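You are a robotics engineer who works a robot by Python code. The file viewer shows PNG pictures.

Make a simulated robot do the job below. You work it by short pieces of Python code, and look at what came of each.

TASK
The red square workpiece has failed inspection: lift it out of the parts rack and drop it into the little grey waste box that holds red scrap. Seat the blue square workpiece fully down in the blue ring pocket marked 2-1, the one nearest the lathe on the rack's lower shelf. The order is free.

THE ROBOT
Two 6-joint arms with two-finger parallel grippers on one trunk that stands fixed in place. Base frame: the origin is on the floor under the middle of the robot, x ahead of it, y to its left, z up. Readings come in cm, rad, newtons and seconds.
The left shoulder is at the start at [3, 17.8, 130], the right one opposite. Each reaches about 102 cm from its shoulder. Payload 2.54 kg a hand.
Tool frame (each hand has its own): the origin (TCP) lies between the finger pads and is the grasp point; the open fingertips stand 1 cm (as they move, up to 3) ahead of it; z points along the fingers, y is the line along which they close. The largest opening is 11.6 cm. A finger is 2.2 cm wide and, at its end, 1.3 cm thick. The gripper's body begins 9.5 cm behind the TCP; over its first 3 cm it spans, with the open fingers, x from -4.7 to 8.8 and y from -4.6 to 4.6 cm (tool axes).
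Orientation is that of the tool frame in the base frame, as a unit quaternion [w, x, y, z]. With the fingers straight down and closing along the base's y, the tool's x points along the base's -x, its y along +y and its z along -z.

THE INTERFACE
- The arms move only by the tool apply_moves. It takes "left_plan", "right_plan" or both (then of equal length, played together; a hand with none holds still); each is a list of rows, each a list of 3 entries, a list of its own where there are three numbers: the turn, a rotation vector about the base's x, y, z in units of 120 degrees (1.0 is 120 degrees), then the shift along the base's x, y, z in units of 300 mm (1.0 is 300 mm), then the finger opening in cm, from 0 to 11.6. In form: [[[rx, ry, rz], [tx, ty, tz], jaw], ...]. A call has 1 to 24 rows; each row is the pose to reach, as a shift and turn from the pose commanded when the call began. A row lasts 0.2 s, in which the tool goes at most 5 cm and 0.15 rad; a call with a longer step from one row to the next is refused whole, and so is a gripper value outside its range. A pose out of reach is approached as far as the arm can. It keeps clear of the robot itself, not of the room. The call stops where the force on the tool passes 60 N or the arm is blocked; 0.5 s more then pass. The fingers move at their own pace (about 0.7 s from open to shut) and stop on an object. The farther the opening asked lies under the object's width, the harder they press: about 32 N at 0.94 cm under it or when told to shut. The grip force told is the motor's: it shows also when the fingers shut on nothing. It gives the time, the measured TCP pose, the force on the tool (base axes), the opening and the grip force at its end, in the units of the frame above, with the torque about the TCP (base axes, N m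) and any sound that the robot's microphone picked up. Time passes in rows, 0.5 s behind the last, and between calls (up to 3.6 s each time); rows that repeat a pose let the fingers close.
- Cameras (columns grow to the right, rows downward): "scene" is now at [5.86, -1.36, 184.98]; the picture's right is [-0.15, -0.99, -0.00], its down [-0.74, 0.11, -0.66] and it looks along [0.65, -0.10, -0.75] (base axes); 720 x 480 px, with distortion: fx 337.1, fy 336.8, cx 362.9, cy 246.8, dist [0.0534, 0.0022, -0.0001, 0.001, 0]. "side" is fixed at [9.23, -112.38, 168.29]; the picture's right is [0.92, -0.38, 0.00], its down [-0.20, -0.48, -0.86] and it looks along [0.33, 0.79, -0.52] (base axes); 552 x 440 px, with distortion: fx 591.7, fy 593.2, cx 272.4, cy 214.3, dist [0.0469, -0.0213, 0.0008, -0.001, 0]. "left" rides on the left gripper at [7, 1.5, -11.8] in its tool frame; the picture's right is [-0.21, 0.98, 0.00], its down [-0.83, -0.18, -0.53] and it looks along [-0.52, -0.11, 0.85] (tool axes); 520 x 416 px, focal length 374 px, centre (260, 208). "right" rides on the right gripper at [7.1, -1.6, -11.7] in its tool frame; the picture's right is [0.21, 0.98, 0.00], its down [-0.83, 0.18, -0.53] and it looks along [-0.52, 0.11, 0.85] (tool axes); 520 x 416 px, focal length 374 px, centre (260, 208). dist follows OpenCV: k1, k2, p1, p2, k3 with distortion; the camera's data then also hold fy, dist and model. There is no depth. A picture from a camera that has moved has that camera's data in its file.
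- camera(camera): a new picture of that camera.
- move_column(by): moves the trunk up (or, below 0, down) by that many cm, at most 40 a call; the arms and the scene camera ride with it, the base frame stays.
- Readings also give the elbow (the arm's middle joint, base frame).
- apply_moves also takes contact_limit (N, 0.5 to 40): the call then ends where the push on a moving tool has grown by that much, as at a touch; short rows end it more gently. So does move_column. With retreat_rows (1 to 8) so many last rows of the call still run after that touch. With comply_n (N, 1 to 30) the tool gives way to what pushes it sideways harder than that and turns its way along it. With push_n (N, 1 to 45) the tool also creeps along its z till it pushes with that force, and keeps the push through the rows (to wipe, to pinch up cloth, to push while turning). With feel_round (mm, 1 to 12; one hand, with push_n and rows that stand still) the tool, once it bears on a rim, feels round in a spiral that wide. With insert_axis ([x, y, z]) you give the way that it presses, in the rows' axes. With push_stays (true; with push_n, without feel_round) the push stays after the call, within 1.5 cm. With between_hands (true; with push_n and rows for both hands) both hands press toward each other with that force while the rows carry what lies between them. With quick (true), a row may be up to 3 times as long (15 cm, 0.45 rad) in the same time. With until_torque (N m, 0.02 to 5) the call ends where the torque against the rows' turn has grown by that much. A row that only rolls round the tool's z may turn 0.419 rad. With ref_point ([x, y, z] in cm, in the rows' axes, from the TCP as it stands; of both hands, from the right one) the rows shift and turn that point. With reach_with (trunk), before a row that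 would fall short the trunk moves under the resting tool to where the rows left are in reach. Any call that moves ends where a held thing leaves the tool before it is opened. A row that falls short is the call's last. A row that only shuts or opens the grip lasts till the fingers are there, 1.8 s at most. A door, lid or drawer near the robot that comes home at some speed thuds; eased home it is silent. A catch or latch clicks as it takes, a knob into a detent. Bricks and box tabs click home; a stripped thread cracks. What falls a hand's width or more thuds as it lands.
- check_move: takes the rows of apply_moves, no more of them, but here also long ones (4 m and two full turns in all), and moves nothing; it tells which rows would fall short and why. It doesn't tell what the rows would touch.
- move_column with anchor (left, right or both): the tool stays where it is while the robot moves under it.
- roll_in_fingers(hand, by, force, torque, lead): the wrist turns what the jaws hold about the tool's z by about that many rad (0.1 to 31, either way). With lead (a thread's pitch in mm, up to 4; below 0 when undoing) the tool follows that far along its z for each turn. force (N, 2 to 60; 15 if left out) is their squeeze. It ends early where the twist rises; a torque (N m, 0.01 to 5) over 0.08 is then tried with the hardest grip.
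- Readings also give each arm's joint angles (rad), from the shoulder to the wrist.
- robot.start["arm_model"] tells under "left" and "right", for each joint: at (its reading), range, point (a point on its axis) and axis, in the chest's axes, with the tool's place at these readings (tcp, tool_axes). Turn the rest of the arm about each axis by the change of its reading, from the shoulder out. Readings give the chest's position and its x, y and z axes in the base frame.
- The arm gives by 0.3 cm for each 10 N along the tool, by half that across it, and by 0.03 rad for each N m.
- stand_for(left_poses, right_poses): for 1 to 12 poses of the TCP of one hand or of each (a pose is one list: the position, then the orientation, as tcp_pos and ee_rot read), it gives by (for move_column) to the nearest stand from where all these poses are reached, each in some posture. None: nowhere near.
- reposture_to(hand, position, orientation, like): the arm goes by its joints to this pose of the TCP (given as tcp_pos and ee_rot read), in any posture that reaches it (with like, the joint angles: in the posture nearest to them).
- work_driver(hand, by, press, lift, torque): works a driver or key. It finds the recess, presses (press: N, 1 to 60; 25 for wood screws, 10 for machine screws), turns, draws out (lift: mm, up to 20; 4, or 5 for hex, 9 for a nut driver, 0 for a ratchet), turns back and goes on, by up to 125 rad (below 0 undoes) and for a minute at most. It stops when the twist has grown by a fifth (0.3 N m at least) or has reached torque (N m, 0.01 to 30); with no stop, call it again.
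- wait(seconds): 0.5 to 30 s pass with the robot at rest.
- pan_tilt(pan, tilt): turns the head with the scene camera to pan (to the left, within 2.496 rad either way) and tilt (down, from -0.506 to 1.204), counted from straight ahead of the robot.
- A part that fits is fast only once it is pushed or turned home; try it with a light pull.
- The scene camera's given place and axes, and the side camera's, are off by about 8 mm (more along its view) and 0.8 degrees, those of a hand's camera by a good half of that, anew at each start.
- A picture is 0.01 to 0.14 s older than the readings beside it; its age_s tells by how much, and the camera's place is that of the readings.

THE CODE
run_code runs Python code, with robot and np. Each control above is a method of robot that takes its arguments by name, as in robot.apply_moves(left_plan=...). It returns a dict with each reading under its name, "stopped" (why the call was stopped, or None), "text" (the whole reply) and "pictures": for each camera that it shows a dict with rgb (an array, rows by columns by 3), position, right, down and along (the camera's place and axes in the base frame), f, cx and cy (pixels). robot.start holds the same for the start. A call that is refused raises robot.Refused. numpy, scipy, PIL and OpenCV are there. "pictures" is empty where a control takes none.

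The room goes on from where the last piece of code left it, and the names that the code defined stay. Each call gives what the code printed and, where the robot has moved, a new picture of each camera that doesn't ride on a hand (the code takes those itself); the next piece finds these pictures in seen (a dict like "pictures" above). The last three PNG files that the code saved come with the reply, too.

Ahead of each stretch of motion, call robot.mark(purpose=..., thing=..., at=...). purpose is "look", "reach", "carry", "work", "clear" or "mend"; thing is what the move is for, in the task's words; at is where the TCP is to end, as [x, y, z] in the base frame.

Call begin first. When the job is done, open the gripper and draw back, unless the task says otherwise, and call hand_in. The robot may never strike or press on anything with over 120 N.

Request:
begin()

```text
The code runs in /workdir/runs/start0.
time_s: 0.0
left_tcp_pos: [60.0, 8.47, 133.55]
left_ee_rot: [-0.001, 0.0, 1.0, 0.0]
left_wrist_force: [0.4, 0.8, 0.1]
left_moment: [0.01, 0.0, 0.04]
left_opening: 11.58
left_grasp_force: 0.1
left_joint angles: [-0.164, 0.44, 0.0, 1.686, 0.0, 1.569, 0.164]
left_elbow: [18.15, 15.29, 162.03]
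right_tcp_pos: [35.32, -30.62, 134.12]
right_ee_rot: [-0.001, -0.001, 1.0, -0.001]
right_wrist_force: [-0.7, 0.0, -0.2]
right_moment: [0.0, 0.01, -0.01]
right_opening: 11.6
right_grasp_force: 0.1
right_joint angles: [0.38, -0.222, 0.0, 1.747, 0.0, 1.569, -0.38]
right_elbow: [-4.21, -15.1, 164.42]
trunk travel left (down, up): [-34.8, 19.2]
chest position: [0.3, -0.0, 129.86]
chest axes: [[1.0, 0.0, -0.0023], [0.0, 1.0, 0.0005], [0.0023, -0.0005, 1.0]]
head pan, tilt: [-0.15, 0.848]
at 0 s; pictures: scene, side
```

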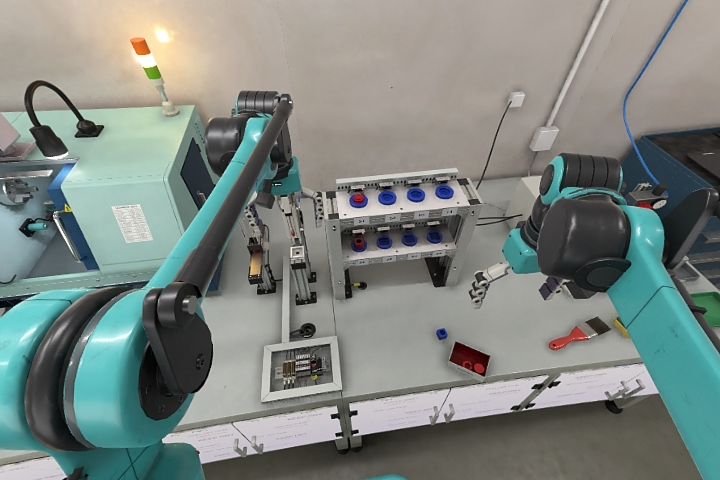

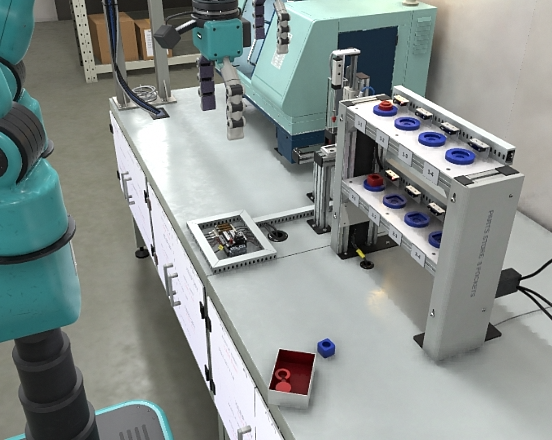

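```python
from PIL import Image
import cv2
print(robot.start.keys())
P=robot.start['pictures']
for k,v in P.items():
    print(k,{a:b for a,b in v.items() if a!='rgb'})
def crop(p,box,s,name):
    im=Image.fromarray(np.asarray(p['rgb']).astype(np.uint8)).crop(box)
    im=im.resize((im.width*s,im.height*s),Image.BICUBIC); im.save(name)
crop(P['scene'],(310,150,510,400),5,'a.png')
crop(P['side'],(320,70,540,290),5,'b.png')
crop(P['side'],(250,320,370,420),8,'c.png')
print(robot.start['arm_model'])
```

```text
dict_keys(['stopped', 'text', 'time_s', 'left_tcp_pos', 'left_ee_rot', 'left_wrist_force', 'left_moment', 'left_opening', 'left_grasp_force', 'left_joint angles', 'left_elbow', 'right_tcp_pos', 'right_ee_rot', 'right_wrist_force', 'right_moment', 'right_opening', 'right_grasp_force', 'right_joint angles', 'right_elbow', 'trunk travel left (down, up)', 'chest position', 'chest axes', 'head pan, tilt', 'pictures', 'arm_model'])
scene {'position': array([  5.86,  -1.36, 184.98]), 'right': array([-1.494e-01, -9.888e-01, -1.000e-04]), 'down': array([-0.743 ,  0.1123, -0.6598]), 'along': array([ 0.6524, -0.0985, -0.7515]), 'f': 337.1, 'cx': 362.9, 'cy': 246.8, 'fy': 336.8, 'dist': array([ 0.0534,  0.0022, -0.0001,  0.001 ,  0.    ]), 'model': 'radial', 'age_s': 0.099}
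right {'position': array([ 28.19, -32.13, 145.86]), 'right': array([-0.2144,  0.9767,  0.0027]), 'down': array([0.8273, 0.1801, 0.532 ]), 'along': array([ 0.5192,  0.1163, -0.8467]), 'f': 373.9, 'cx': 260.0, 'cy': 208.0, 'age_s': 0.111}
left {'position': array([ 53.13,   9.81, 145.19]), 'right': array([0.2135, 0.9769, 0.0022]), 'down': array([ 0.8263, -0.1818,  0.533 ]), 'along': array([ 0.5211, -0.112 , -0.8462]), 'f': 373.9, 'cx': 260.0, 'cy': 208.0, 'age_s': 0.109}
side {'position': array([   9.23, -112.38,  168.29]), 'right': array([ 0.9239, -0.3826,  0.    ]), 'down': array([-0.1975, -0.477 , -0.8564]), 'along': array([ 0.3276,  0.7913, -0.5163]), 'f': 591.7, 'cx': 272.4, 'cy': 214.3, 'fy': 593.2, 'dist': array([ 0.0469, -0.0213,  0.0008, -0.001 ,  0.    ]), 'model': 'radial', 'age_s': 0.107}
{'left': {'at': [-0.16389, 0.44035, 0.0, 1.68546, -0.00017, 1.5694, 0.16389], 'range': [[-2.25147, 2.25147], [-0.90757, 1.46608], [0.0, 0.0], [0.48869, 2.9147], [-2.86234, 2.86234], [-2.00713, 2.00713], [-3.00197, 3.00197]], 'point': [[2.73, 17.87, -16.25], [2.7, 17.87, 0.13], [7.14, 17.14, 9.74], [17.49, 15.43, 32.15], [49.49, 10.14, 28.49], [59.36, 8.51, 28.52], [59.39, 8.5, 22.02]], 'axis': [[-0.0023, 0.0005, 1.0], [0.0, 0.0, 0.0], [0.0, 0.0, 0.0], [0.0, 0.0, 0.0], [-0.9866, 0.1632, -0.0024], [0.1632, 0.9866, 0.0002], [-0.0038, 0.0005, 1.0]], 'slides': [False, False, False, False, False, False, False], 'tcp': [59.45, 8.49, 4.02], 'tool_axes': [[-1.0, -0.0001, -0.0038], [-0.0001, 1.0, -0.0005], [0.0038, -0.0005, -1.0]]}, 'right': {'at': [0.37996, -0.22166, 0.0, 1.74725, 0.00035, 1.56957, -0.37996], 'range': [[-2.25147, 2.25147], [-0.90757, 1.46608], [0.0, 0.0], [0.48869, 2.9147], [-2.86234, 2.86234], [-2.00713, 2.00713], [-3.00197, 3.00197]], 'point': [[2.73, -17.76, -16.23],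 [2.7, -17.75, 0.15], [0.51, -16.88, 10.49], [-4.6, -14.85, 34.62], [25.25, -26.77, 28.97], [34.54, -30.48, 28.99], [34.56, -30.49, 22.49]], 'axis': [[0.0023, -0.0005, -1.0], [0.0, 0.0, 0.0], [0.0, 0.0, 0.0], [0.0, 0.0, 0.0], [0.9287, -0.3709, 0.0023], [0.3709, 0.9287, 0.0009], [0.0036, -0.0005, -1.0]], 'slides': [False, False, False, False, False, False, False], 'tcp': [34.63, -30.5, 4.49], 'tool_axes': [[-1.0, 0.0001, -0.0036], [0.0, 1.0, -0.0005], [0.0036, -0.0005, -1.0]]}}
at 0 s; pictures: a.png, b.png, c.png
```

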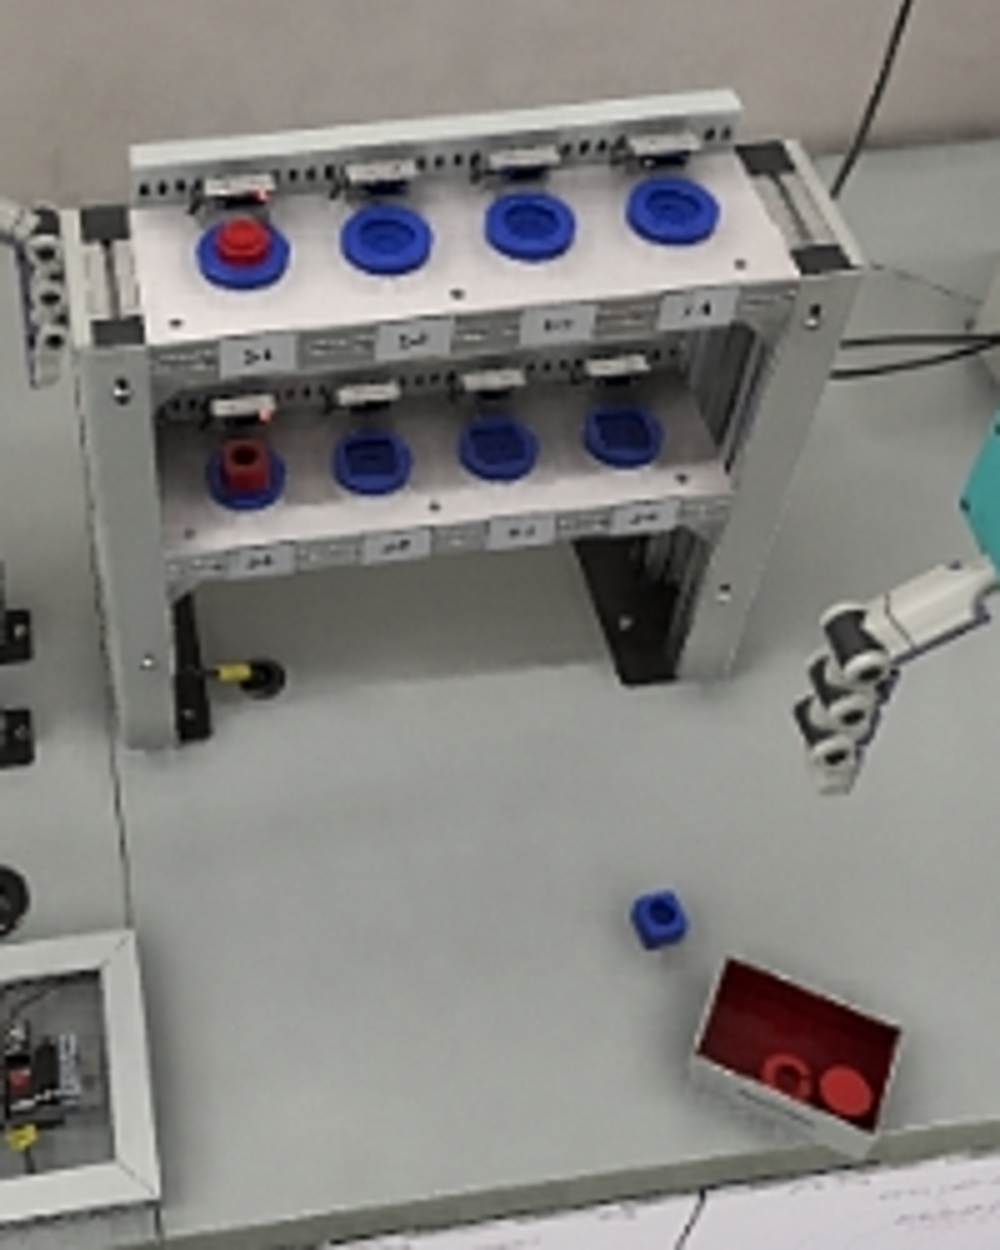

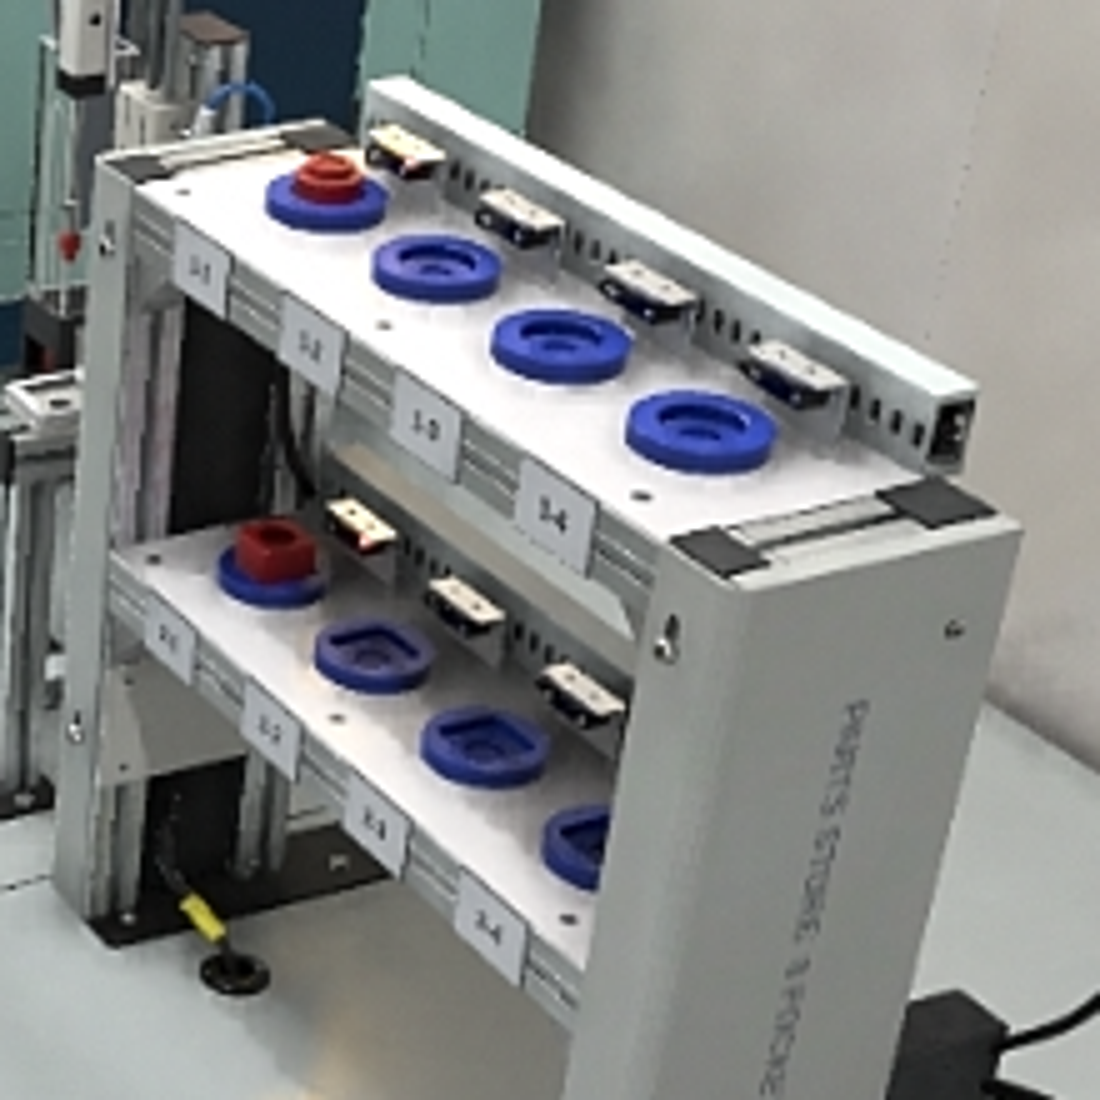

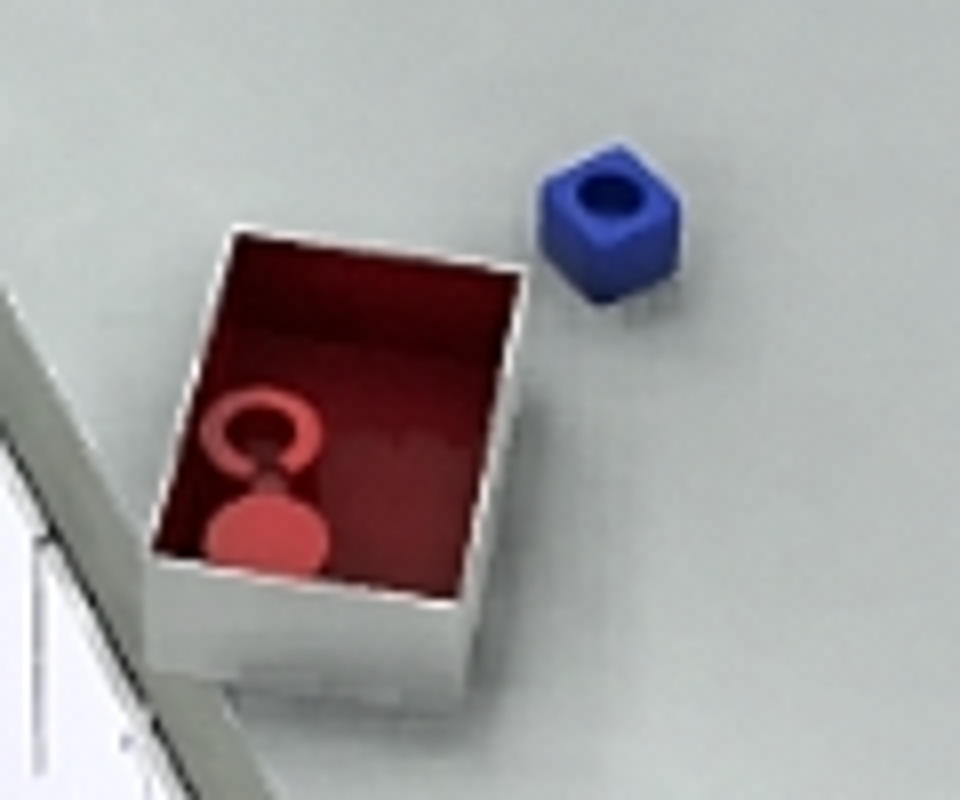

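```python
def ray(p,uv):
    K=np.array([[p['f'],0,p['cx']],[0,p.get('fy',p['f']),p['cy']],[0,0,1.]])
    d=np.array(p.get('dist',np.zeros(5)),float)
    x,y=cv2.undistortPoints(np.array([[uv]],float),K,d)[0,0]
    v=np.array(p['right'])*x+np.array(p['down'])*y+np.array(p['along'])
    return np.array(p['position'],float),v/np.linalg.norm(v)
def tri(obs):
    A=np.zeros((3,3));b=np.zeros(3);R=[]
    for p,uv in obs:
        o,v=ray(p,uv);M=np.eye(3)-np.outer(v,v);A+=M;b+=M@o;R.append((o,M))
    X=np.linalg.solve(A,b)
    return X,[float(np.linalg.norm(M@(X-o))) for o,M in R]
def onz(p,uv,z):
    o,v=ray(p,uv);return o+v*(z-o[2])/v[2]
def proj(p,X):
    X=np.atleast_2d(np.array(X,float))-np.array(p['position'])
    c=np.stack([X@np.array(p['right']),X@np.array(p['down']),X@np.array(p['along'])],1)
    K=np.array([[p['f'],0,p['cx']],[0,p.get('fy',p['f']),p['cy']],[0,0,1.]])
    return cv2.projectPoints(c,np.zeros(3),np.zeros(3),K,np.array(p.get('dist',np.zeros(5)),float))[0][:,0]
np.set_printoptions(precision=2,suppress=True)
S=P['scene'];D=P['side']
A_=lambda x,y:(310+(x+.5)/5-.5,150+(y+.5)/5-.5)
B_=lambda x,y:(320+(x+.5)/5-.5,70+(y+.5)/5-.5)
C_=lambda x,y:(250+(x+.5)/8-.5,320+(y+.5)/8-.5)
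pts={'redtop':(A_(245,455),B_(278,535)),
'2-2':(A_(372,458),B_(373,648)),'2-3':(A_(498,445),B_(485,738)),
'1-1red':(A_(241,232),B_(329,165)),'1-2':(A_(386,235),B_(436,260)),'1-3':(A_(530,221),B_(562,338)),'1-4':(A_(673,206),B_(701,421)),
'screw up L':(A_(176,323),B_(183,191)),'screw up M':(A_(458,294),B_(385,325)),'screw up R':(A_(741,264),B_(641,496)),
'screw lo L':(A_(189,534),B_(153,559)),'screw lo M':(A_(434,507),B_(337,719)),'screw lo R':(A_(682,479),B_(569,919)),
'post FL':(A_(117,330),B_(140,168)),'post BL':(A_(104,224),B_(320,137)),'post FR':(A_(822,257),B_(720,550)),'post BR':(A_(765,158),B_(936,501)),
'lab2-1':(A_(258,560),B_(168,637)),'lab1-1':(A_(257,355),B_(202,268)),'lab1-4':(A_(698,308),B_(556,515)),
'grommet':(A_(262,678),B_(235,972)),
'blue':(A_(661,910),C_(610,194)),
'box1':(A_(728,957),C_(526,268)),'box2':(A_(904,1027),C_(463,603)),'box3':(A_(878,1136),C_(149,556)),'box4':(A_(693,1055),C_(233,228))}
for k,(a,b) in pts.items():
    X,e=tri([(S,a),(D,b)]);print(k,X,np.round(e,2))
crop(P['left'],(0,0,520,416),2,'a.png');crop(P['right'],(0,0,520,416),2,'b.png')
crop(D,(130,0,330,160),5,'c.png')
```

```text
redtop [ 76.77 -10.7  106.22] [0.19 0.19]
2-2 [ 76.74 -18.92 104.63] [0.17 0.17]
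2-3 [ 76.76 -27.21 104.64] [0.07 0.07]
1-1red [ 77.43 -10.74 123.77] [0.25 0.25]
1-2 [ 77.44 -18.99 122.55] [0.21 0.21]
1-3 [ 77.54 -27.35 122.48] [0.17 0.17]
1-4 [ 77.48 -35.7  122.6 ] [0.12 0.12]
screw up L [ 72.91  -6.51 121.74] [0.2 0.2]
screw up M [ 73.03 -22.22 121.69] [0.14 0.14]
screw up R [ 73.05 -38.4  121.71] [0.11 0.11]
screw lo L [ 72.82  -6.59 103.8 ] [0.22 0.22]
screw lo M [ 72.94 -22.23 103.7 ] [0.11 0.11]
screw lo R [ 72.96 -38.42 103.77] [0.01 0.01]
post FL [ 72.64  -3.27 121.79] [0.3 0.3]
post BL [ 81.67  -3.36 121.87] [0.16 0.16]
post FR [ 72.8  -42.96 121.84] [0.1 0.1]
post BR [ 81.89 -42.86 121.83] [0.06 0.06]
lab2-1 [ 71.45 -10.73 102.1 ] [0.24 0.24]
lab1-1 [ 71.57 -10.76 120.  ] [0.19 0.19]
lab1-4 [ 71.65 -35.8  120.02] [0.11 0.11]
grommet [ 76.13 -11.64  82.57] [0.1 0.1]
blue [ 53.24 -34.32  84.31] [0.05 0.05]
box1 [ 49.24 -37.1   85.59] [0.21 0.21]
box2 [ 43.35 -45.99  85.72] [0.16 0.16]
box3 [ 37.42 -41.93  85.58] [0.16 0.16]
box4 [ 43.41 -32.95  85.46] [0.05 0.05]
at 0 s; pictures: a.png, b.png, c.png
```

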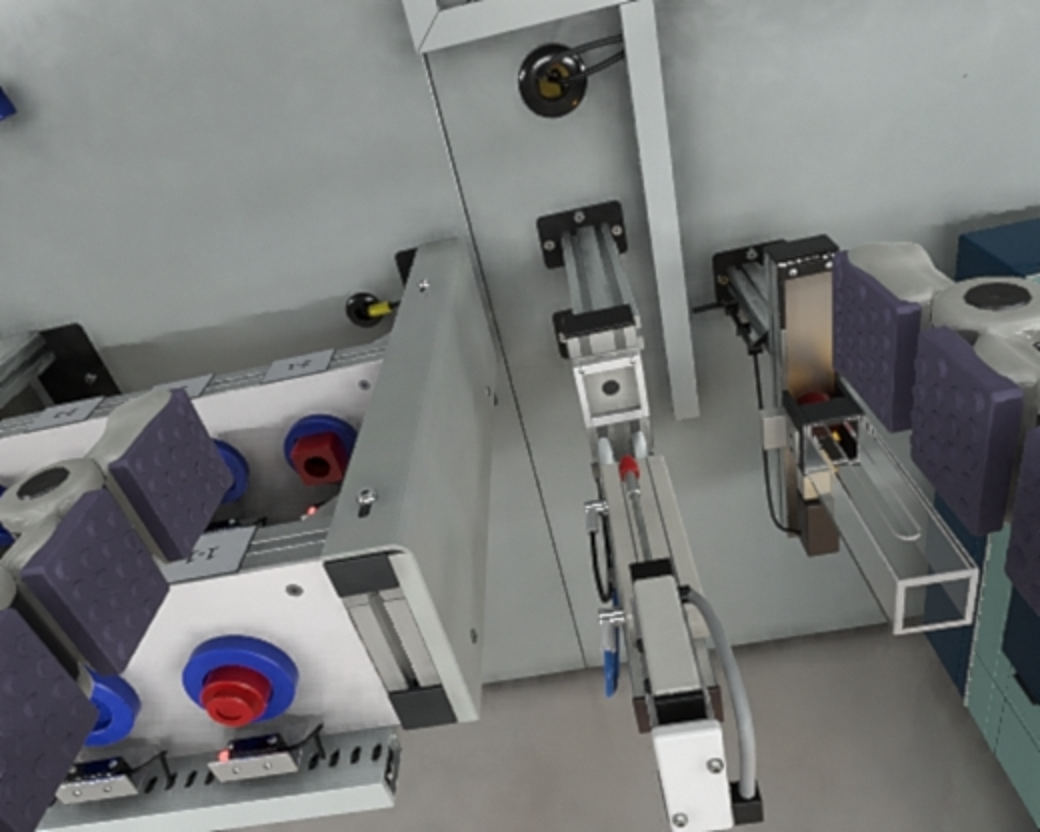

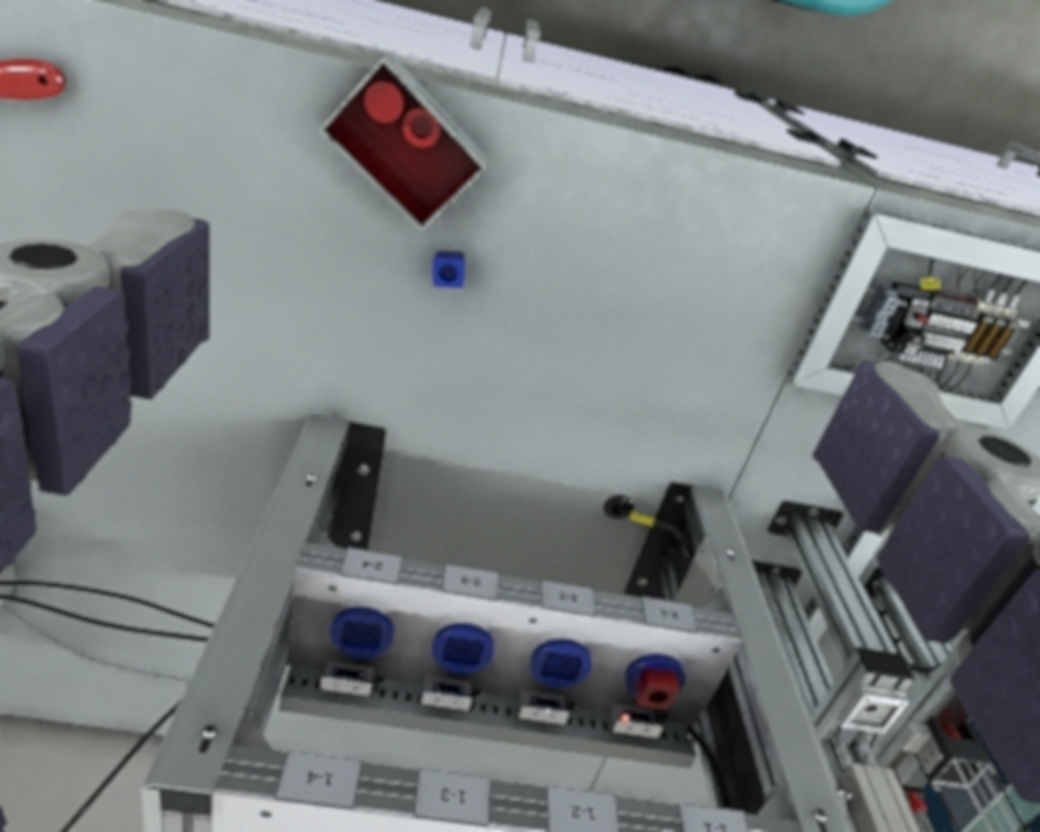

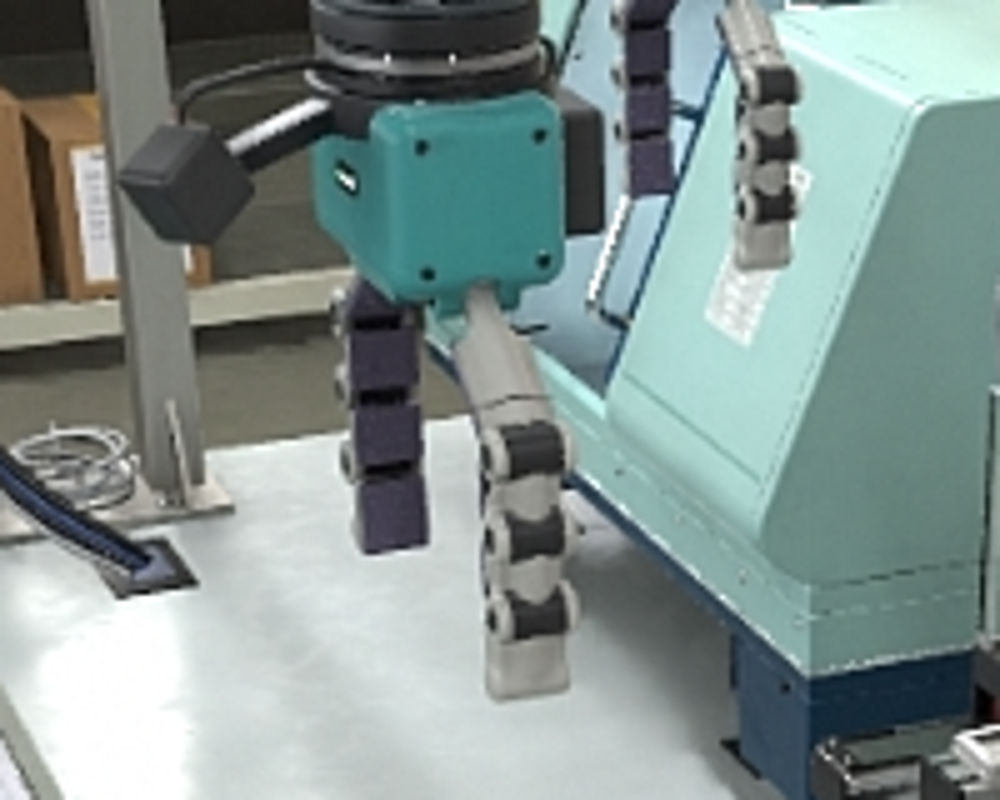

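```python
def onx(p,uv,x):
    o,v=ray(p,uv);return o+v*(x-o[0])/v[0]
def ony(p,uv,y):
    o,v=ray(p,uv);return o+v*(y-o[1])/v[1]
L0=P['left'];R0=P['right']
H_=lambda x,y:((x+.5)/2-.5,(y+.5)/2-.5)
for n,uv in {'lab1-1 bl':(176,285),'lab1-1 br':(226,322),'lab1-1 tr':(231,255),'lab1-4 br':(586,577),'lab1-4 tr':(598,503),'beam bottom':(255,335),'beam bottom2':(480,497),'post inner top':(133,182),'post inner low':(108,552)}.items():
    print(n,onx(D,B_(*uv),71.55))
print('red',tri([(L0,H_(317,466)),(R0,H_(659,694))]))
print('red',tri([(L0,H_(317,466)),(R0,H_(659,694)),(S,A_(245,455)),(D,B_(278,535))]))
print('blue',tri([(R0,H_(448,272)),(D,C_(610,194))]))
print('sensor',tri([(S,A_(243,404)),(D,B_(362,518))]))
print('screw',tri([(L0,H_(365,385)),(R0,H_(716,650))]))
print('magazine top',tri([(L0,H_(611,389)),(R0,H_(876,712))]))
print('magazine top',tri([(L0,H_(611,389)),(D,B_(50,400))]))
print('tall top',tri([(L0,H_(690,770)),(D,(345,52))]))
crop(R0,(130,240,420,416),4,'a.png');crop(R0,(150,20,270,160),8,'b.png');crop(L0,(100,160,240,300),8,'c.png')
```

```text
lab1-1 bl [ 71.55  -8.55 118.23]
lab1-1 br [ 71.55 -12.84 118.21]
lab1-1 tr [ 71.55 -12.77 121.19]
lab1-4 br [ 71.55 -37.93 118.5 ]
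lab1-4 tr [ 71.55 -37.93 121.42]
beam bottom [ 71.55 -15.16 118.56]
beam bottom2 [ 71.55 -31.39 118.61]
post inner top [ 71.55  -4.24 121.4 ]
post inner low [ 71.55  -4.27 103.12]
red (array([ 78.32,  -9.22, 105.  ]), [0.4149901812173873, 0.41499018121736114])
red (array([ 77.68,  -9.74, 105.48]), [0.8897403390127334, 0.5129625272081969, 1.0776348269581926, 0.35539396088227426])
blue (array([ 53.68, -33.04,  82.84]), [0.24909731703802115, 0.2490973170380405])
sensor (array([ 80.9 , -11.16, 106.51]), [0.2156207109748751, 0.21562071097486507])
screw (array([ 74.39,  -5.01, 102.73]), [0.3290163502141721, 0.32901635021417613])
magazine top (array([ 77.26,  10.54, 104.29]), [0.27318787588527954, 0.27318787588527543])
magazine top (array([ 76.79,  10.56, 104.1 ]), [0.752841040436075, 0.7528410404360644])
tall top (array([ 78.87,  10.45, 128.87]), [0.34071365523612623, 0.34071365523609964])
at 0 s; pictures: a.png, b.png, c.png
```

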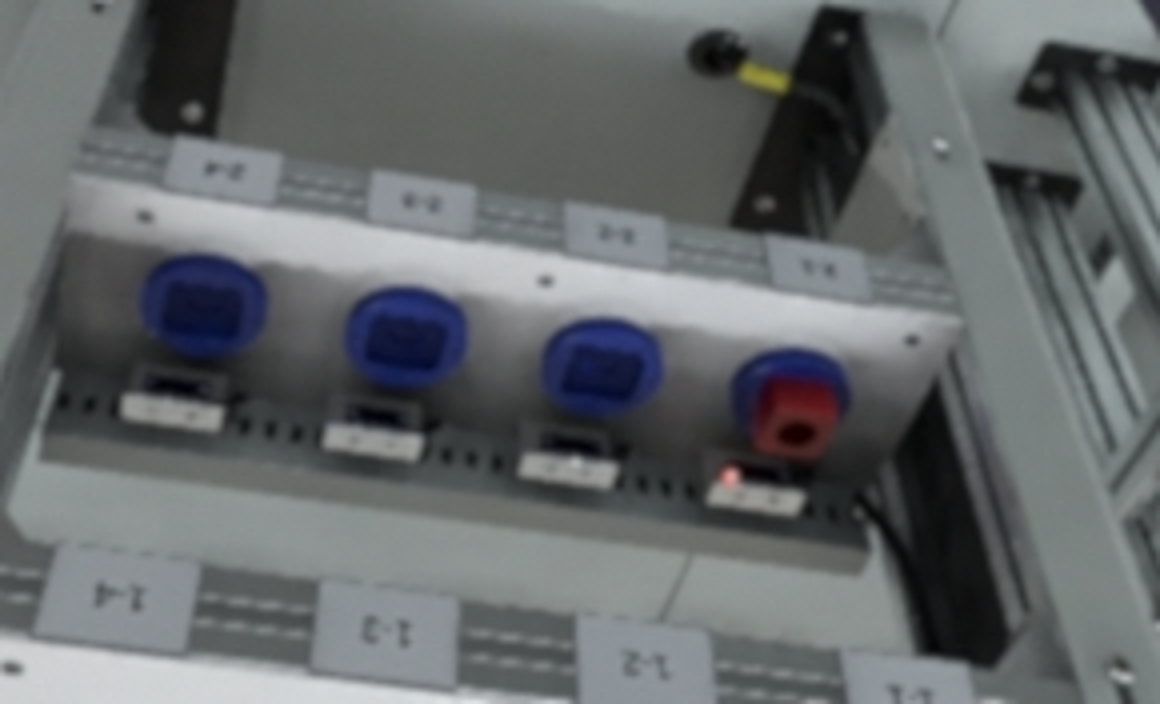

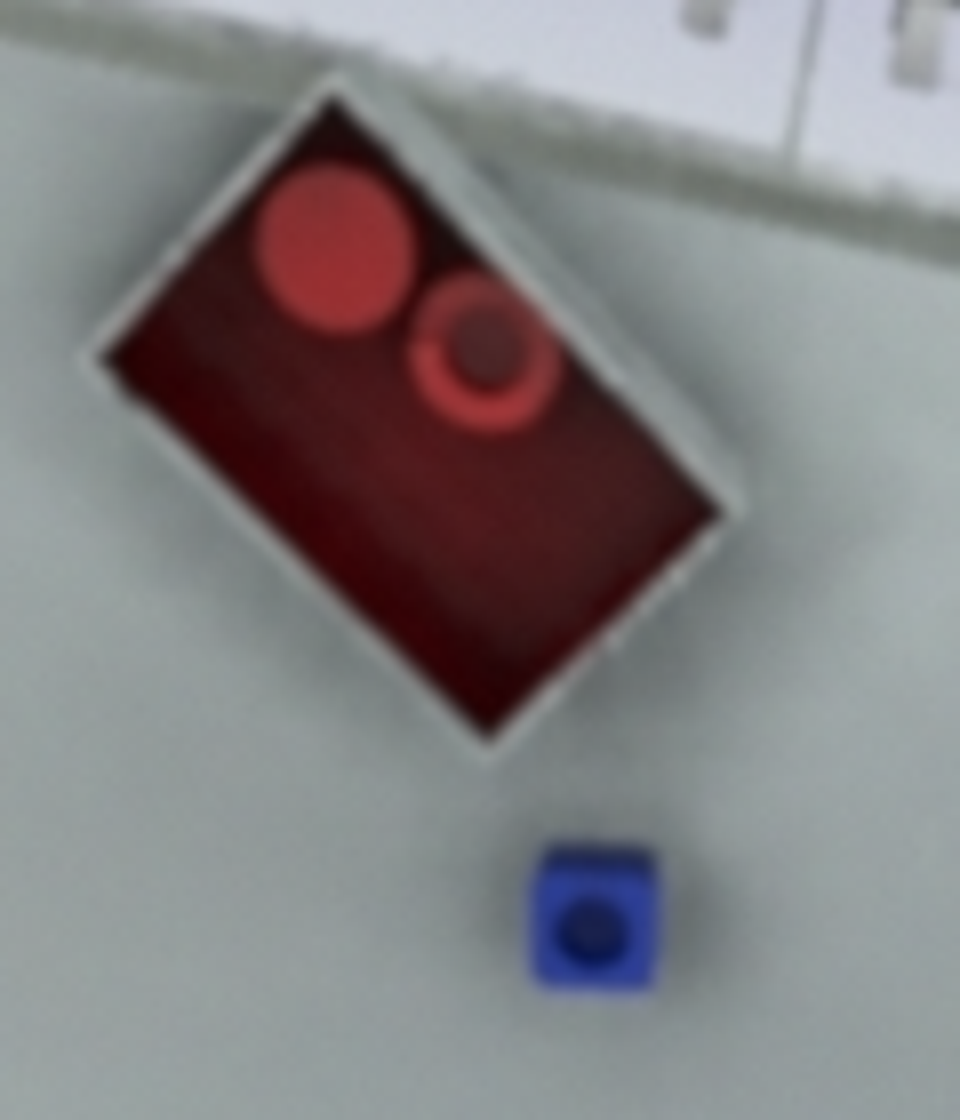

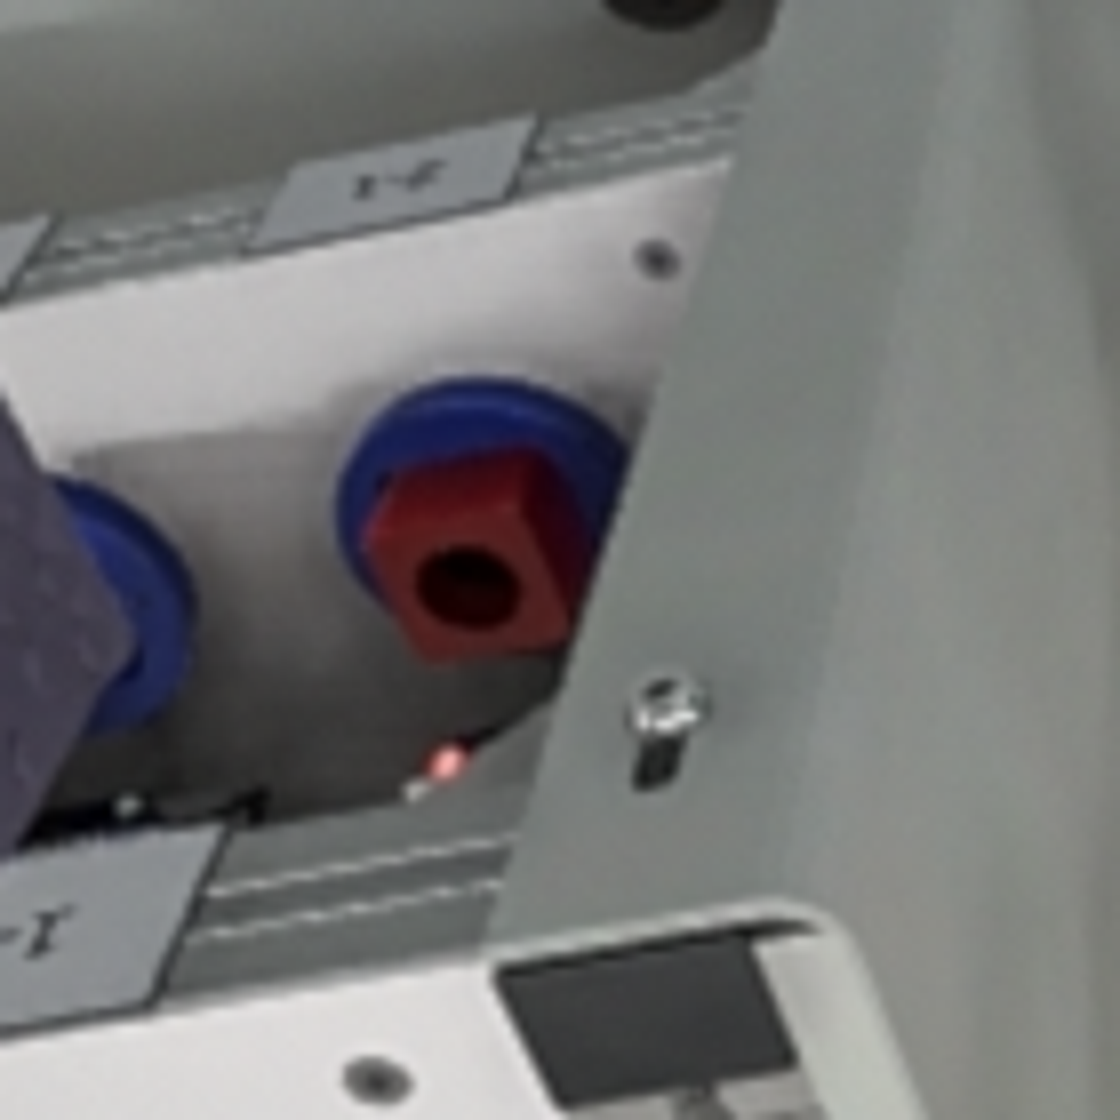

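```python
from scipy.optimize import least_squares
from scipy.spatial.transform import Rotation as Rot
def blob(p,uv,r=2.5,dark=True,ch=None):
    g=np.asarray(p['rgb']).astype(float); g=g.mean(2) if ch is None else g[...,ch]
    u,v=uv
    for _ in range(6):
        R=int(r+3);x0,y0=int(round(u)),int(round(v))
        ys,xs=np.mgrid[max(0,y0-R):min(g.shape[0],y0+R+1),max(0,x0-R):min(g.shape[1],x0+R+1)]
        d=np.hypot(xs-u,ys-v);w=g[ys,xs]
        bg=np.median(w[(d>r)&(d<r+1.5)])
        m=np.clip((bg-w) if dark else (w-bg),0,None)*(d<=r); m=np.clip(m-0.2*m.max(),0,None)
        u,v=(m*xs).sum()/m.sum(),(m*ys).sum()/m.sum()
    return (u,v)
def CR(box,s): return lambda x,y:(box[0]+(x+.5)/s-.5,box[1]+(y+.5)/s-.5)
Ra=CR((130,240),4);Rb=CR((150,20),8);Lc=CR((100,160),8)
views={'S':('scene',S),'D':('side',D),'L0':('left',L0),'R0':('right',R0)}
OBS={}
for k,(a,b) in pts.items(): OBS[k]={'S':a,'D':b}
for k in ['2-2','2-3','1-2','1-3','1-4','grommet','lab1-4','lab1-1']: del OBS[k]
OBS['redtop'].update(L0=Lc(467,587),R0=Ra(796,431))
OBS['screw lo L'].update(L0=Lc(656,259),R0=Ra(911,340))
OBS['screw lo M'].update(R0=Ra(546,281));OBS['screw lo R'].update(R0=Ra(145,216))
OBS['screw up L'].update(L0=Lc(377,1079));OBS['screw up R'].update(R0=Ra(12,668))
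OBS['lab2-1'].update(L0=Lc(397,183),R0=Ra(818,268))
OBS['post FL'].update(L0=H_(362,574));OBS['post BL'].update(L0=H_(421,707));OBS['1-1red'].update(L0=H_(232,708))
OBS['blue'].update(R0=Rb(592,933))
OBS['box1'].update(R0=Rb(488,755));OBS['box2'].update(R0=Rb(88,357));OBS['box3'].update(R0=Rb(333,82));OBS['box4'].update(R0=Rb(735,512))
for k in OBS:
    if k.startswith('screw'):
        for v in OBS[k]: OBS[k][v]=blob(views[v][1],OBS[k][v],r=4.5 if v=='L0' else 2.5)
def corr(p,c):
    M=np.stack([p['right'],p['down'],p['along']],1)
    U,_,Vt=np.linalg.svd(M);M=U@Vt
    M2=M@Rot.from_rotvec(c[3:6]).as_matrix()
    q=dict(p);q['position']=np.array(p['position'])+M@c[:3];q['right'],q['down'],q['along']=M2.T
    return q
cams=['scene','side','left','right']
sig={'scene':[.6,.6,1.0,.01,.01,.01],'side':[.6,.6,1.0,.01,.01,.01],'left':[.3,.3,.5,.006,.006,.006],'right':[.3,.3,.5,.006,.006,.006]}
KNOWN=[]
Dc=CR((130,0),5)
def BA(extra=None):
    names=list(OBS)
    X0=np.array([tri([(views[v][1],uv) for v,uv in OBS[k].items()])[0] for k in names])
    def f(x):
        C={c:x[6*i:6*i+6] for i,c in enumerate(cams)};X=dict(zip(names,x[24:].reshape(-1,3)))
        V={v:corr(p,C[c]) for v,(c,p) in views.items()}
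        r=[]
        for v in V:
            ks=[k for k in names if v in OBS[k]]
            if ks:
                w=np.array([0.3 if k.startswith('screw') else 0.6 for k in ks])[:,None]
                r+=list(((proj(V[v],[X[k] for k in ks])-np.array([OBS[k][v] for k in ks]))/w).ravel())
        for c in cams: r+=list(C[c]/np.array(sig[c]))
        for a,b in [('screw lo L','screw lo R'),('screw up L','screw up R'),('box1','box3'),('box2','box4'),('post FL','post BL'),('post FR','post BR')]: r.append((X[a][2]-X[b][2])/0.02)
        for s in 'LMR': r+=list((X['screw lo '+s][:2]-X['screw up '+s][:2])/0.03)
        for v,Xk,uv,s in KNOWN: r+=list((proj(V[v],Xk)[0]-uv)/s)
        if extra: r+=extra(V,X)
        return np.array(r)
    s=least_squares(f,np.r_[np.zeros(24),X0.ravel()],loss='soft_l1',f_scale=2)
    C={c:s.x[6*i:6*i+6] for i,c in enumerate(cams)}
    sd=np.sqrt(np.diag(np.linalg.inv(s.jac.T@s.jac)))
    return C,dict(zip(names,s.x[24:].reshape(-1,3))),dict(zip(names,sd[24:].reshape(-1,3))),s
C,X,SD,s=BA()
print(s.cost,len(s.fun))
for c in C: print(c,C[c][:3],np.degrees(C[c][3:]))
for k in X: print(k,X[k],SD[k])
Dk=corr(D,C['side']);Sk=corr(S,C['scene']);Lk=corr(L0,C['left']);Rk=corr(R0,C['right'])
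print('tips',ony(Dk,Dc(394,550),-30.62+5.8),ony(Dk,Dc(530,696),-30.62-5.8-1.3),ony(Dk,Dc(653,194),8.47+5.8),ony(Dk,Dc(765,266),8.47-7.1))
z=X['redtop'][2]
print([onz(Lk,Lc(*u),z) for u in [(362,540),(518,505),(575,640),(424,666)]])
print([onz(Rk,Rb(*u),X['blue'][2]) for u in [(531,876),(659,876),(655,993),(531,990)]])
```

```text
11.15927109008479 144
scene [-0.51  0.16 -0.27] [ 0.17 -0.56 -0.14]
side [-0.56 -0.25 -0.44] [-0.02  0.49  0.29]
left [-0.05 -0.19  0.03] [0.01 0.09 0.2 ]
right [-0.23  0.27  0.3 ] [-0.26 -0.13 -0.54]
redtop [ 78.39  -9.33 105.15] [0.44 0.29 0.47]
1-1red [ 79.05  -9.41 123.08] [0.44 0.29 0.38]
screw up L [ 74.44  -5.12 121.04] [0.4  0.28 0.37]
screw up M [ 74.45 -21.06 121.04] [0.39 0.28 0.38]
screw up R [ 74.48 -37.46 121.04] [0.38 0.31 0.37]
screw lo L [ 74.44  -5.11 102.77] [0.4  0.28 0.46]
screw lo M [ 74.45 -21.06 102.74] [0.39 0.28 0.47]
screw lo R [ 74.47 -37.47 102.77] [0.38 0.32 0.46]
post FL [ 74.15  -1.83 121.1 ] [0.41 0.28 0.39]
post BL [ 83.45  -1.9  121.1 ] [0.48 0.3  0.39]
post FR [ 74.22 -42.1  121.14] [0.4  0.36 0.38]
post BR [ 83.56 -42.03 121.14] [0.44 0.38 0.38]
lab2-1 [ 72.91  -9.47 101.05] [0.4  0.28 0.48]
blue [ 54.24 -33.33  83.1 ] [0.34 0.29 0.59]
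box1 [ 50.26 -36.12  84.47] [0.33 0.3  0.55]
box2 [ 44.19 -45.    84.47] [0.32 0.32 0.55]
box3 [ 38.19 -40.92  84.47] [0.32 0.3  0.55]
box4 [ 44.22 -32.01  84.47] [0.32 0.28 0.55]
tips [ 34.65 -24.82 133.68] [ 34.62 -37.72 133.84] [ 59.52  14.27 133.08] [ 59.38   1.37 133.22]
[array([ 77.14, -10.67, 105.15]), array([ 77.04,  -7.95, 105.15]), array([ 79.82,  -7.98, 105.15]), array([ 79.79, -10.62, 105.15])]
[array([ 53.22, -34.88,  83.1 ]), array([ 52.6 , -32.15,  83.1 ]), array([ 55.31, -31.74,  83.1 ]), array([ 55.85, -34.45,  83.1 ])]
at 0 s; pictures: none, as the robot has not moved
```

```python
def RT(tilt,yaw): return Rot.from_euler('z',yaw,degrees=True)*Rot.from_euler('y',180-tilt,degrees=True)
def Q(R): q=R.as_quat();return [q[3],q[0],q[1],q[2]]
def fromQ(q): return Rot.from_quat([q[1],q[2],q[3],q[0]])
def pose_tip(tip,R,L=2.3): return list(np.array(tip)-L*R.apply([0,0,1]))+Q(R)
pr=pose_tip([79.2,-9.35,104.8],RT(57,0))
for nm,ps in {'red':[pr],'blue-79':[pose_tip([54.4,-34.1,82.7],RT(57,-79.5))],'blue10':[pose_tip([55,-33.2,82.7],RT(57,10.5))],'blue100':[pose_tip([54.1,-32.5,82.7],RT(57,100.5))],
  'box':[pose_tip([45,-38,86],RT(40,-60))],
  'all':[pr,pose_tip([54.4,-34.1,81.7],RT(57,-79.5)),pose_tip([45,-38,85],RT(45,-60))]}.items():
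    try: print(nm,robot.stand_for(right_poses=[[float(a) for a in p] for p in ps])['text'])
    except Exception as e: print(nm,e)
```

```text
red by: 0.0
blue-79 by: -20.0
blue10 by: None
blue100 by: None
box by: -30.0
all by: -30.0
at 0 s; pictures: scene, side
```

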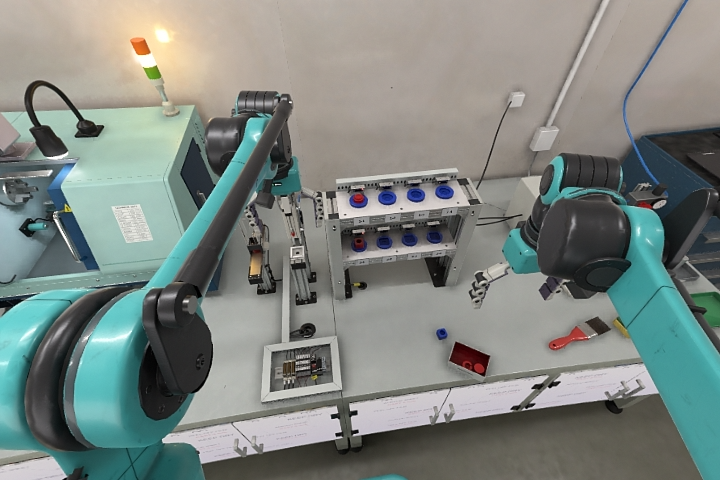

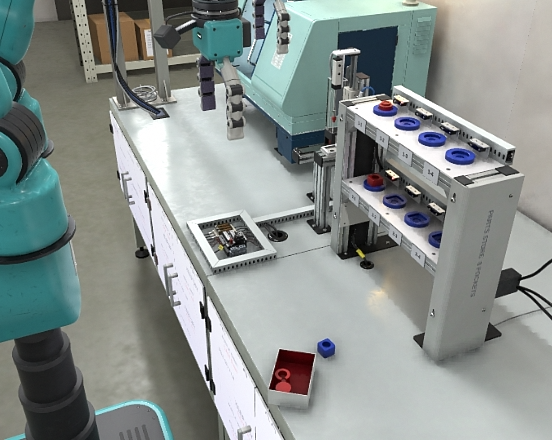

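```python
def ik(pos,R,sz=130.0,side=-1):
    z=R.apply([0,0,1]);W=np.array(pos)-24.5*z
    d=W-np.array([3.03,17.8*side,sz]);yaw=np.arctan2(d[1],d[0]);r=np.hypot(d[0],d[1])-10.0;h=d[2]
    a,b=35.35,32.63;D_=np.hypot(r,h)
    if D_>a+b: return None
    al=np.arccos((a*a+D_*D_-b*b)/(2*a*D_));be=np.arccos((b*b+D_*D_-a*a)/(2*b*D_));ph=np.arctan2(r,h)
    zl=Rot.from_euler('z',-yaw).apply(z)
    j6=np.arccos(zl[0]);j5=np.arctan2(zl[1],-zl[2])
    Rw=Rot.from_euler('z',yaw)*Rot.from_euler('x',j5)*Rot.from_euler('y',np.pi/2+j6)
    j7=(Rw.inv()*R).as_rotvec()[2]
    return np.array([-yaw,ph-al,ph+be,j5,j6,j7,al+be])
print(ik([35.32,-30.62,134.12],RT(0,0)))
cur={'p':np.array(robot.start['right_tcp_pos'],float),'R':fromQ(robot.start['right_ee_rot'])}
def row(p,R,j,c=None):
    c=c or cur
    return [[float(a) for a in (R*c['R'].inv()).as_rotvec()/np.radians(120)],[float(a) for a in (np.array(p)-c['p'])/30],float(j)]
cands={'red':([79.2,-9.35,104.8],RT(57,0)),'blue-79':([54.4,-34.1,82.7],RT(57,-79.5)),'blue10':([55,-33.2,82.7],RT(57,10.5)),'blue100':([54.1,-32.5,82.7],RT(57,100.5)),
 'box':([45,-38,86],RT(40,-60)),'box0':([45,-38,86],RT(0,-50)),'box20':([45,-38,86],RT(20,-56)),'box45':([45,-38,86],RT(45,-79))}
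for k,(t,R) in cands.items():
    p=pose_tip(t,R)[:3]
    print(k)
    for sz in (130,120,110,100): print('  ',sz,ik(p,R,sz))
    print(robot.check_move(right_plan=[row(p,R,5)])['text'])
```

```text
[ 0.38 -0.21  1.75  0.    1.57 -0.38  1.96]
red
   130 [-0.16  1.01  2.69 -0.23  0.59  0.28  1.67]
   120 [-0.16  0.77  2.49 -0.23  0.59  0.28  1.72]
   110 [-0.16  0.57  2.25 -0.23  0.59  0.28  1.68]
   100 [-0.16  0.42  1.98 -0.23  0.59  0.28  1.56]
every row is in reach
blue-79
   130 [-0.12  1.58  3.07 -0.99  1.52  1.54  1.5 ]
   120 [-0.12  1.29  3.03 -0.99  1.52  1.54  1.74]
   110 [-0.12  1.    2.9  -0.99  1.52  1.54  1.9 ]
   100 [-0.12  0.72  2.69 -0.99  1.52  1.54  1.97]
right hand would fall short: row 1 (row 1: joint 3 at its end (1 is at the shoulder); short by 25.5 cm and 0.785 rad; the last pose is in reach with the trunk moved by -20.0 cm; with reach_with the robot looks for a place from which the rows are in reach)
blue10
   130 [ 0.58  1.61  3.44  0.82  0.92 -1.05  1.83]
   120 [ 0.58  1.32  3.41  0.82  0.92 -1.05  2.09]
   110 [ 0.58  0.98  3.25  0.82  0.92 -1.05  2.28]
   100 [ 0.58  0.59  2.96  0.82  0.92 -1.05  2.37]
right hand would fall short: row 1 (row 1: joint 3 at its end (1 is at the shoulder); short by 26.0 cm and 0.489 rad; no clear posture reaches the last pose from here; with reach_with the robot looks for a place from which the rows are in reach)
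blue100
   130 [ 0.59  1.82  2.4   0.83  2.2  -2.06  0.58]
   120 [ 0.59  1.51  2.44  0.83  2.2  -2.06  0.93]
   110 [ 0.59  1.26  2.37  0.83  2.2  -2.06  1.11]
   100 [ 0.59  1.05  2.24  0.83  2.2  -2.06  1.19]
right hand would fall short: row 1 (row 1: joint 5 at its end (1 is at the shoulder); short by 10.1 cm and 0.367 rad; no clear posture reaches the last pose from here; it does with the tool turned by [-0.332, -0.262, -0.314] rad about the base axes; with reach_with the robot looks for a place from which the rows are in reach)
box
   130 [ 0.16  1.36  3.48 -0.58  1.15  1.02  2.12]
   120 [ 0.16  1.02  3.34 -0.58  1.15  1.02  2.32]
   110 [ 0.16  0.61  3.03 -0.58  1.15  1.02  2.42]
   100 [ 0.16  0.2   2.61 -0.58  1.15  1.02  2.4 ]
right hand would fall short: row 1 (row 1: joint 3 at its end (1 is at the shoulder); short by 20.8 cm and 0.541 rad; the last pose is in reach with the trunk moved by -25.0 cm; with reach_with the robot looks for a place from which the rows are in reach)
box0
   130 [ 0.45  1.13  3.   -0.    1.57  0.42  1.87]
   120 [ 0.45  0.83  2.82 -0.    1.57  0.42  1.98]
   110 [ 0.45  0.55  2.56 -0.    1.57  0.42  2.  ]
   100 [ 0.45  0.33  2.26 -0.    1.57  0.42  1.93]
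right hand would fall short: row 1 (row 1: joint 3 at its end (1 is at the shoulder); short by 8.4 cm and 0.157 rad; the last pose is in reach with the trunk moved by -10.0 cm; with reach_with the robot looks for a place from which the rows are in reach)
box20
   130 [ 0.33  1.18  3.25 -0.22  1.29  0.68  2.08]
   120 [ 0.33  0.84  3.06 -0.22  1.29  0.68  2.22]
   110 [ 0.33  0.48  2.75 -0.22  1.29  0.68  2.26]
   100 [ 0.33  0.18  2.38 -0.22  1.29  0.68  2.2 ]
right hand would fall short: row 1 (row 1: joint 3 at its end (1 is at the shoulder); short by 16.4 cm and 0.367 rad; the last pose is in reach with the trunk moved by -20.0 cm; with reach_with the robot looks for a place from which the rows are in reach)
box45
   130 [ 0.04  1.37  3.33 -0.77  1.41  1.4   1.96]
   120 [ 0.04  1.05  3.21 -0.77  1.41  1.4   2.16]
   110 [ 0.04  0.7   2.97 -0.77  1.41  1.4   2.27]
   100 [ 0.04  0.35  2.62 -0.77  1.41  1.4   2.27]
right hand would fall short: row 1 (row 1: joint 3 at its end (1 is at the shoulder); short by 21.2 cm and 0.681 rad; the last pose is in reach with the trunk moved by -25.0 cm; with reach_with the robot looks for a place from which the rows are in reach)
at 0 s; pictures: scene, side
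```

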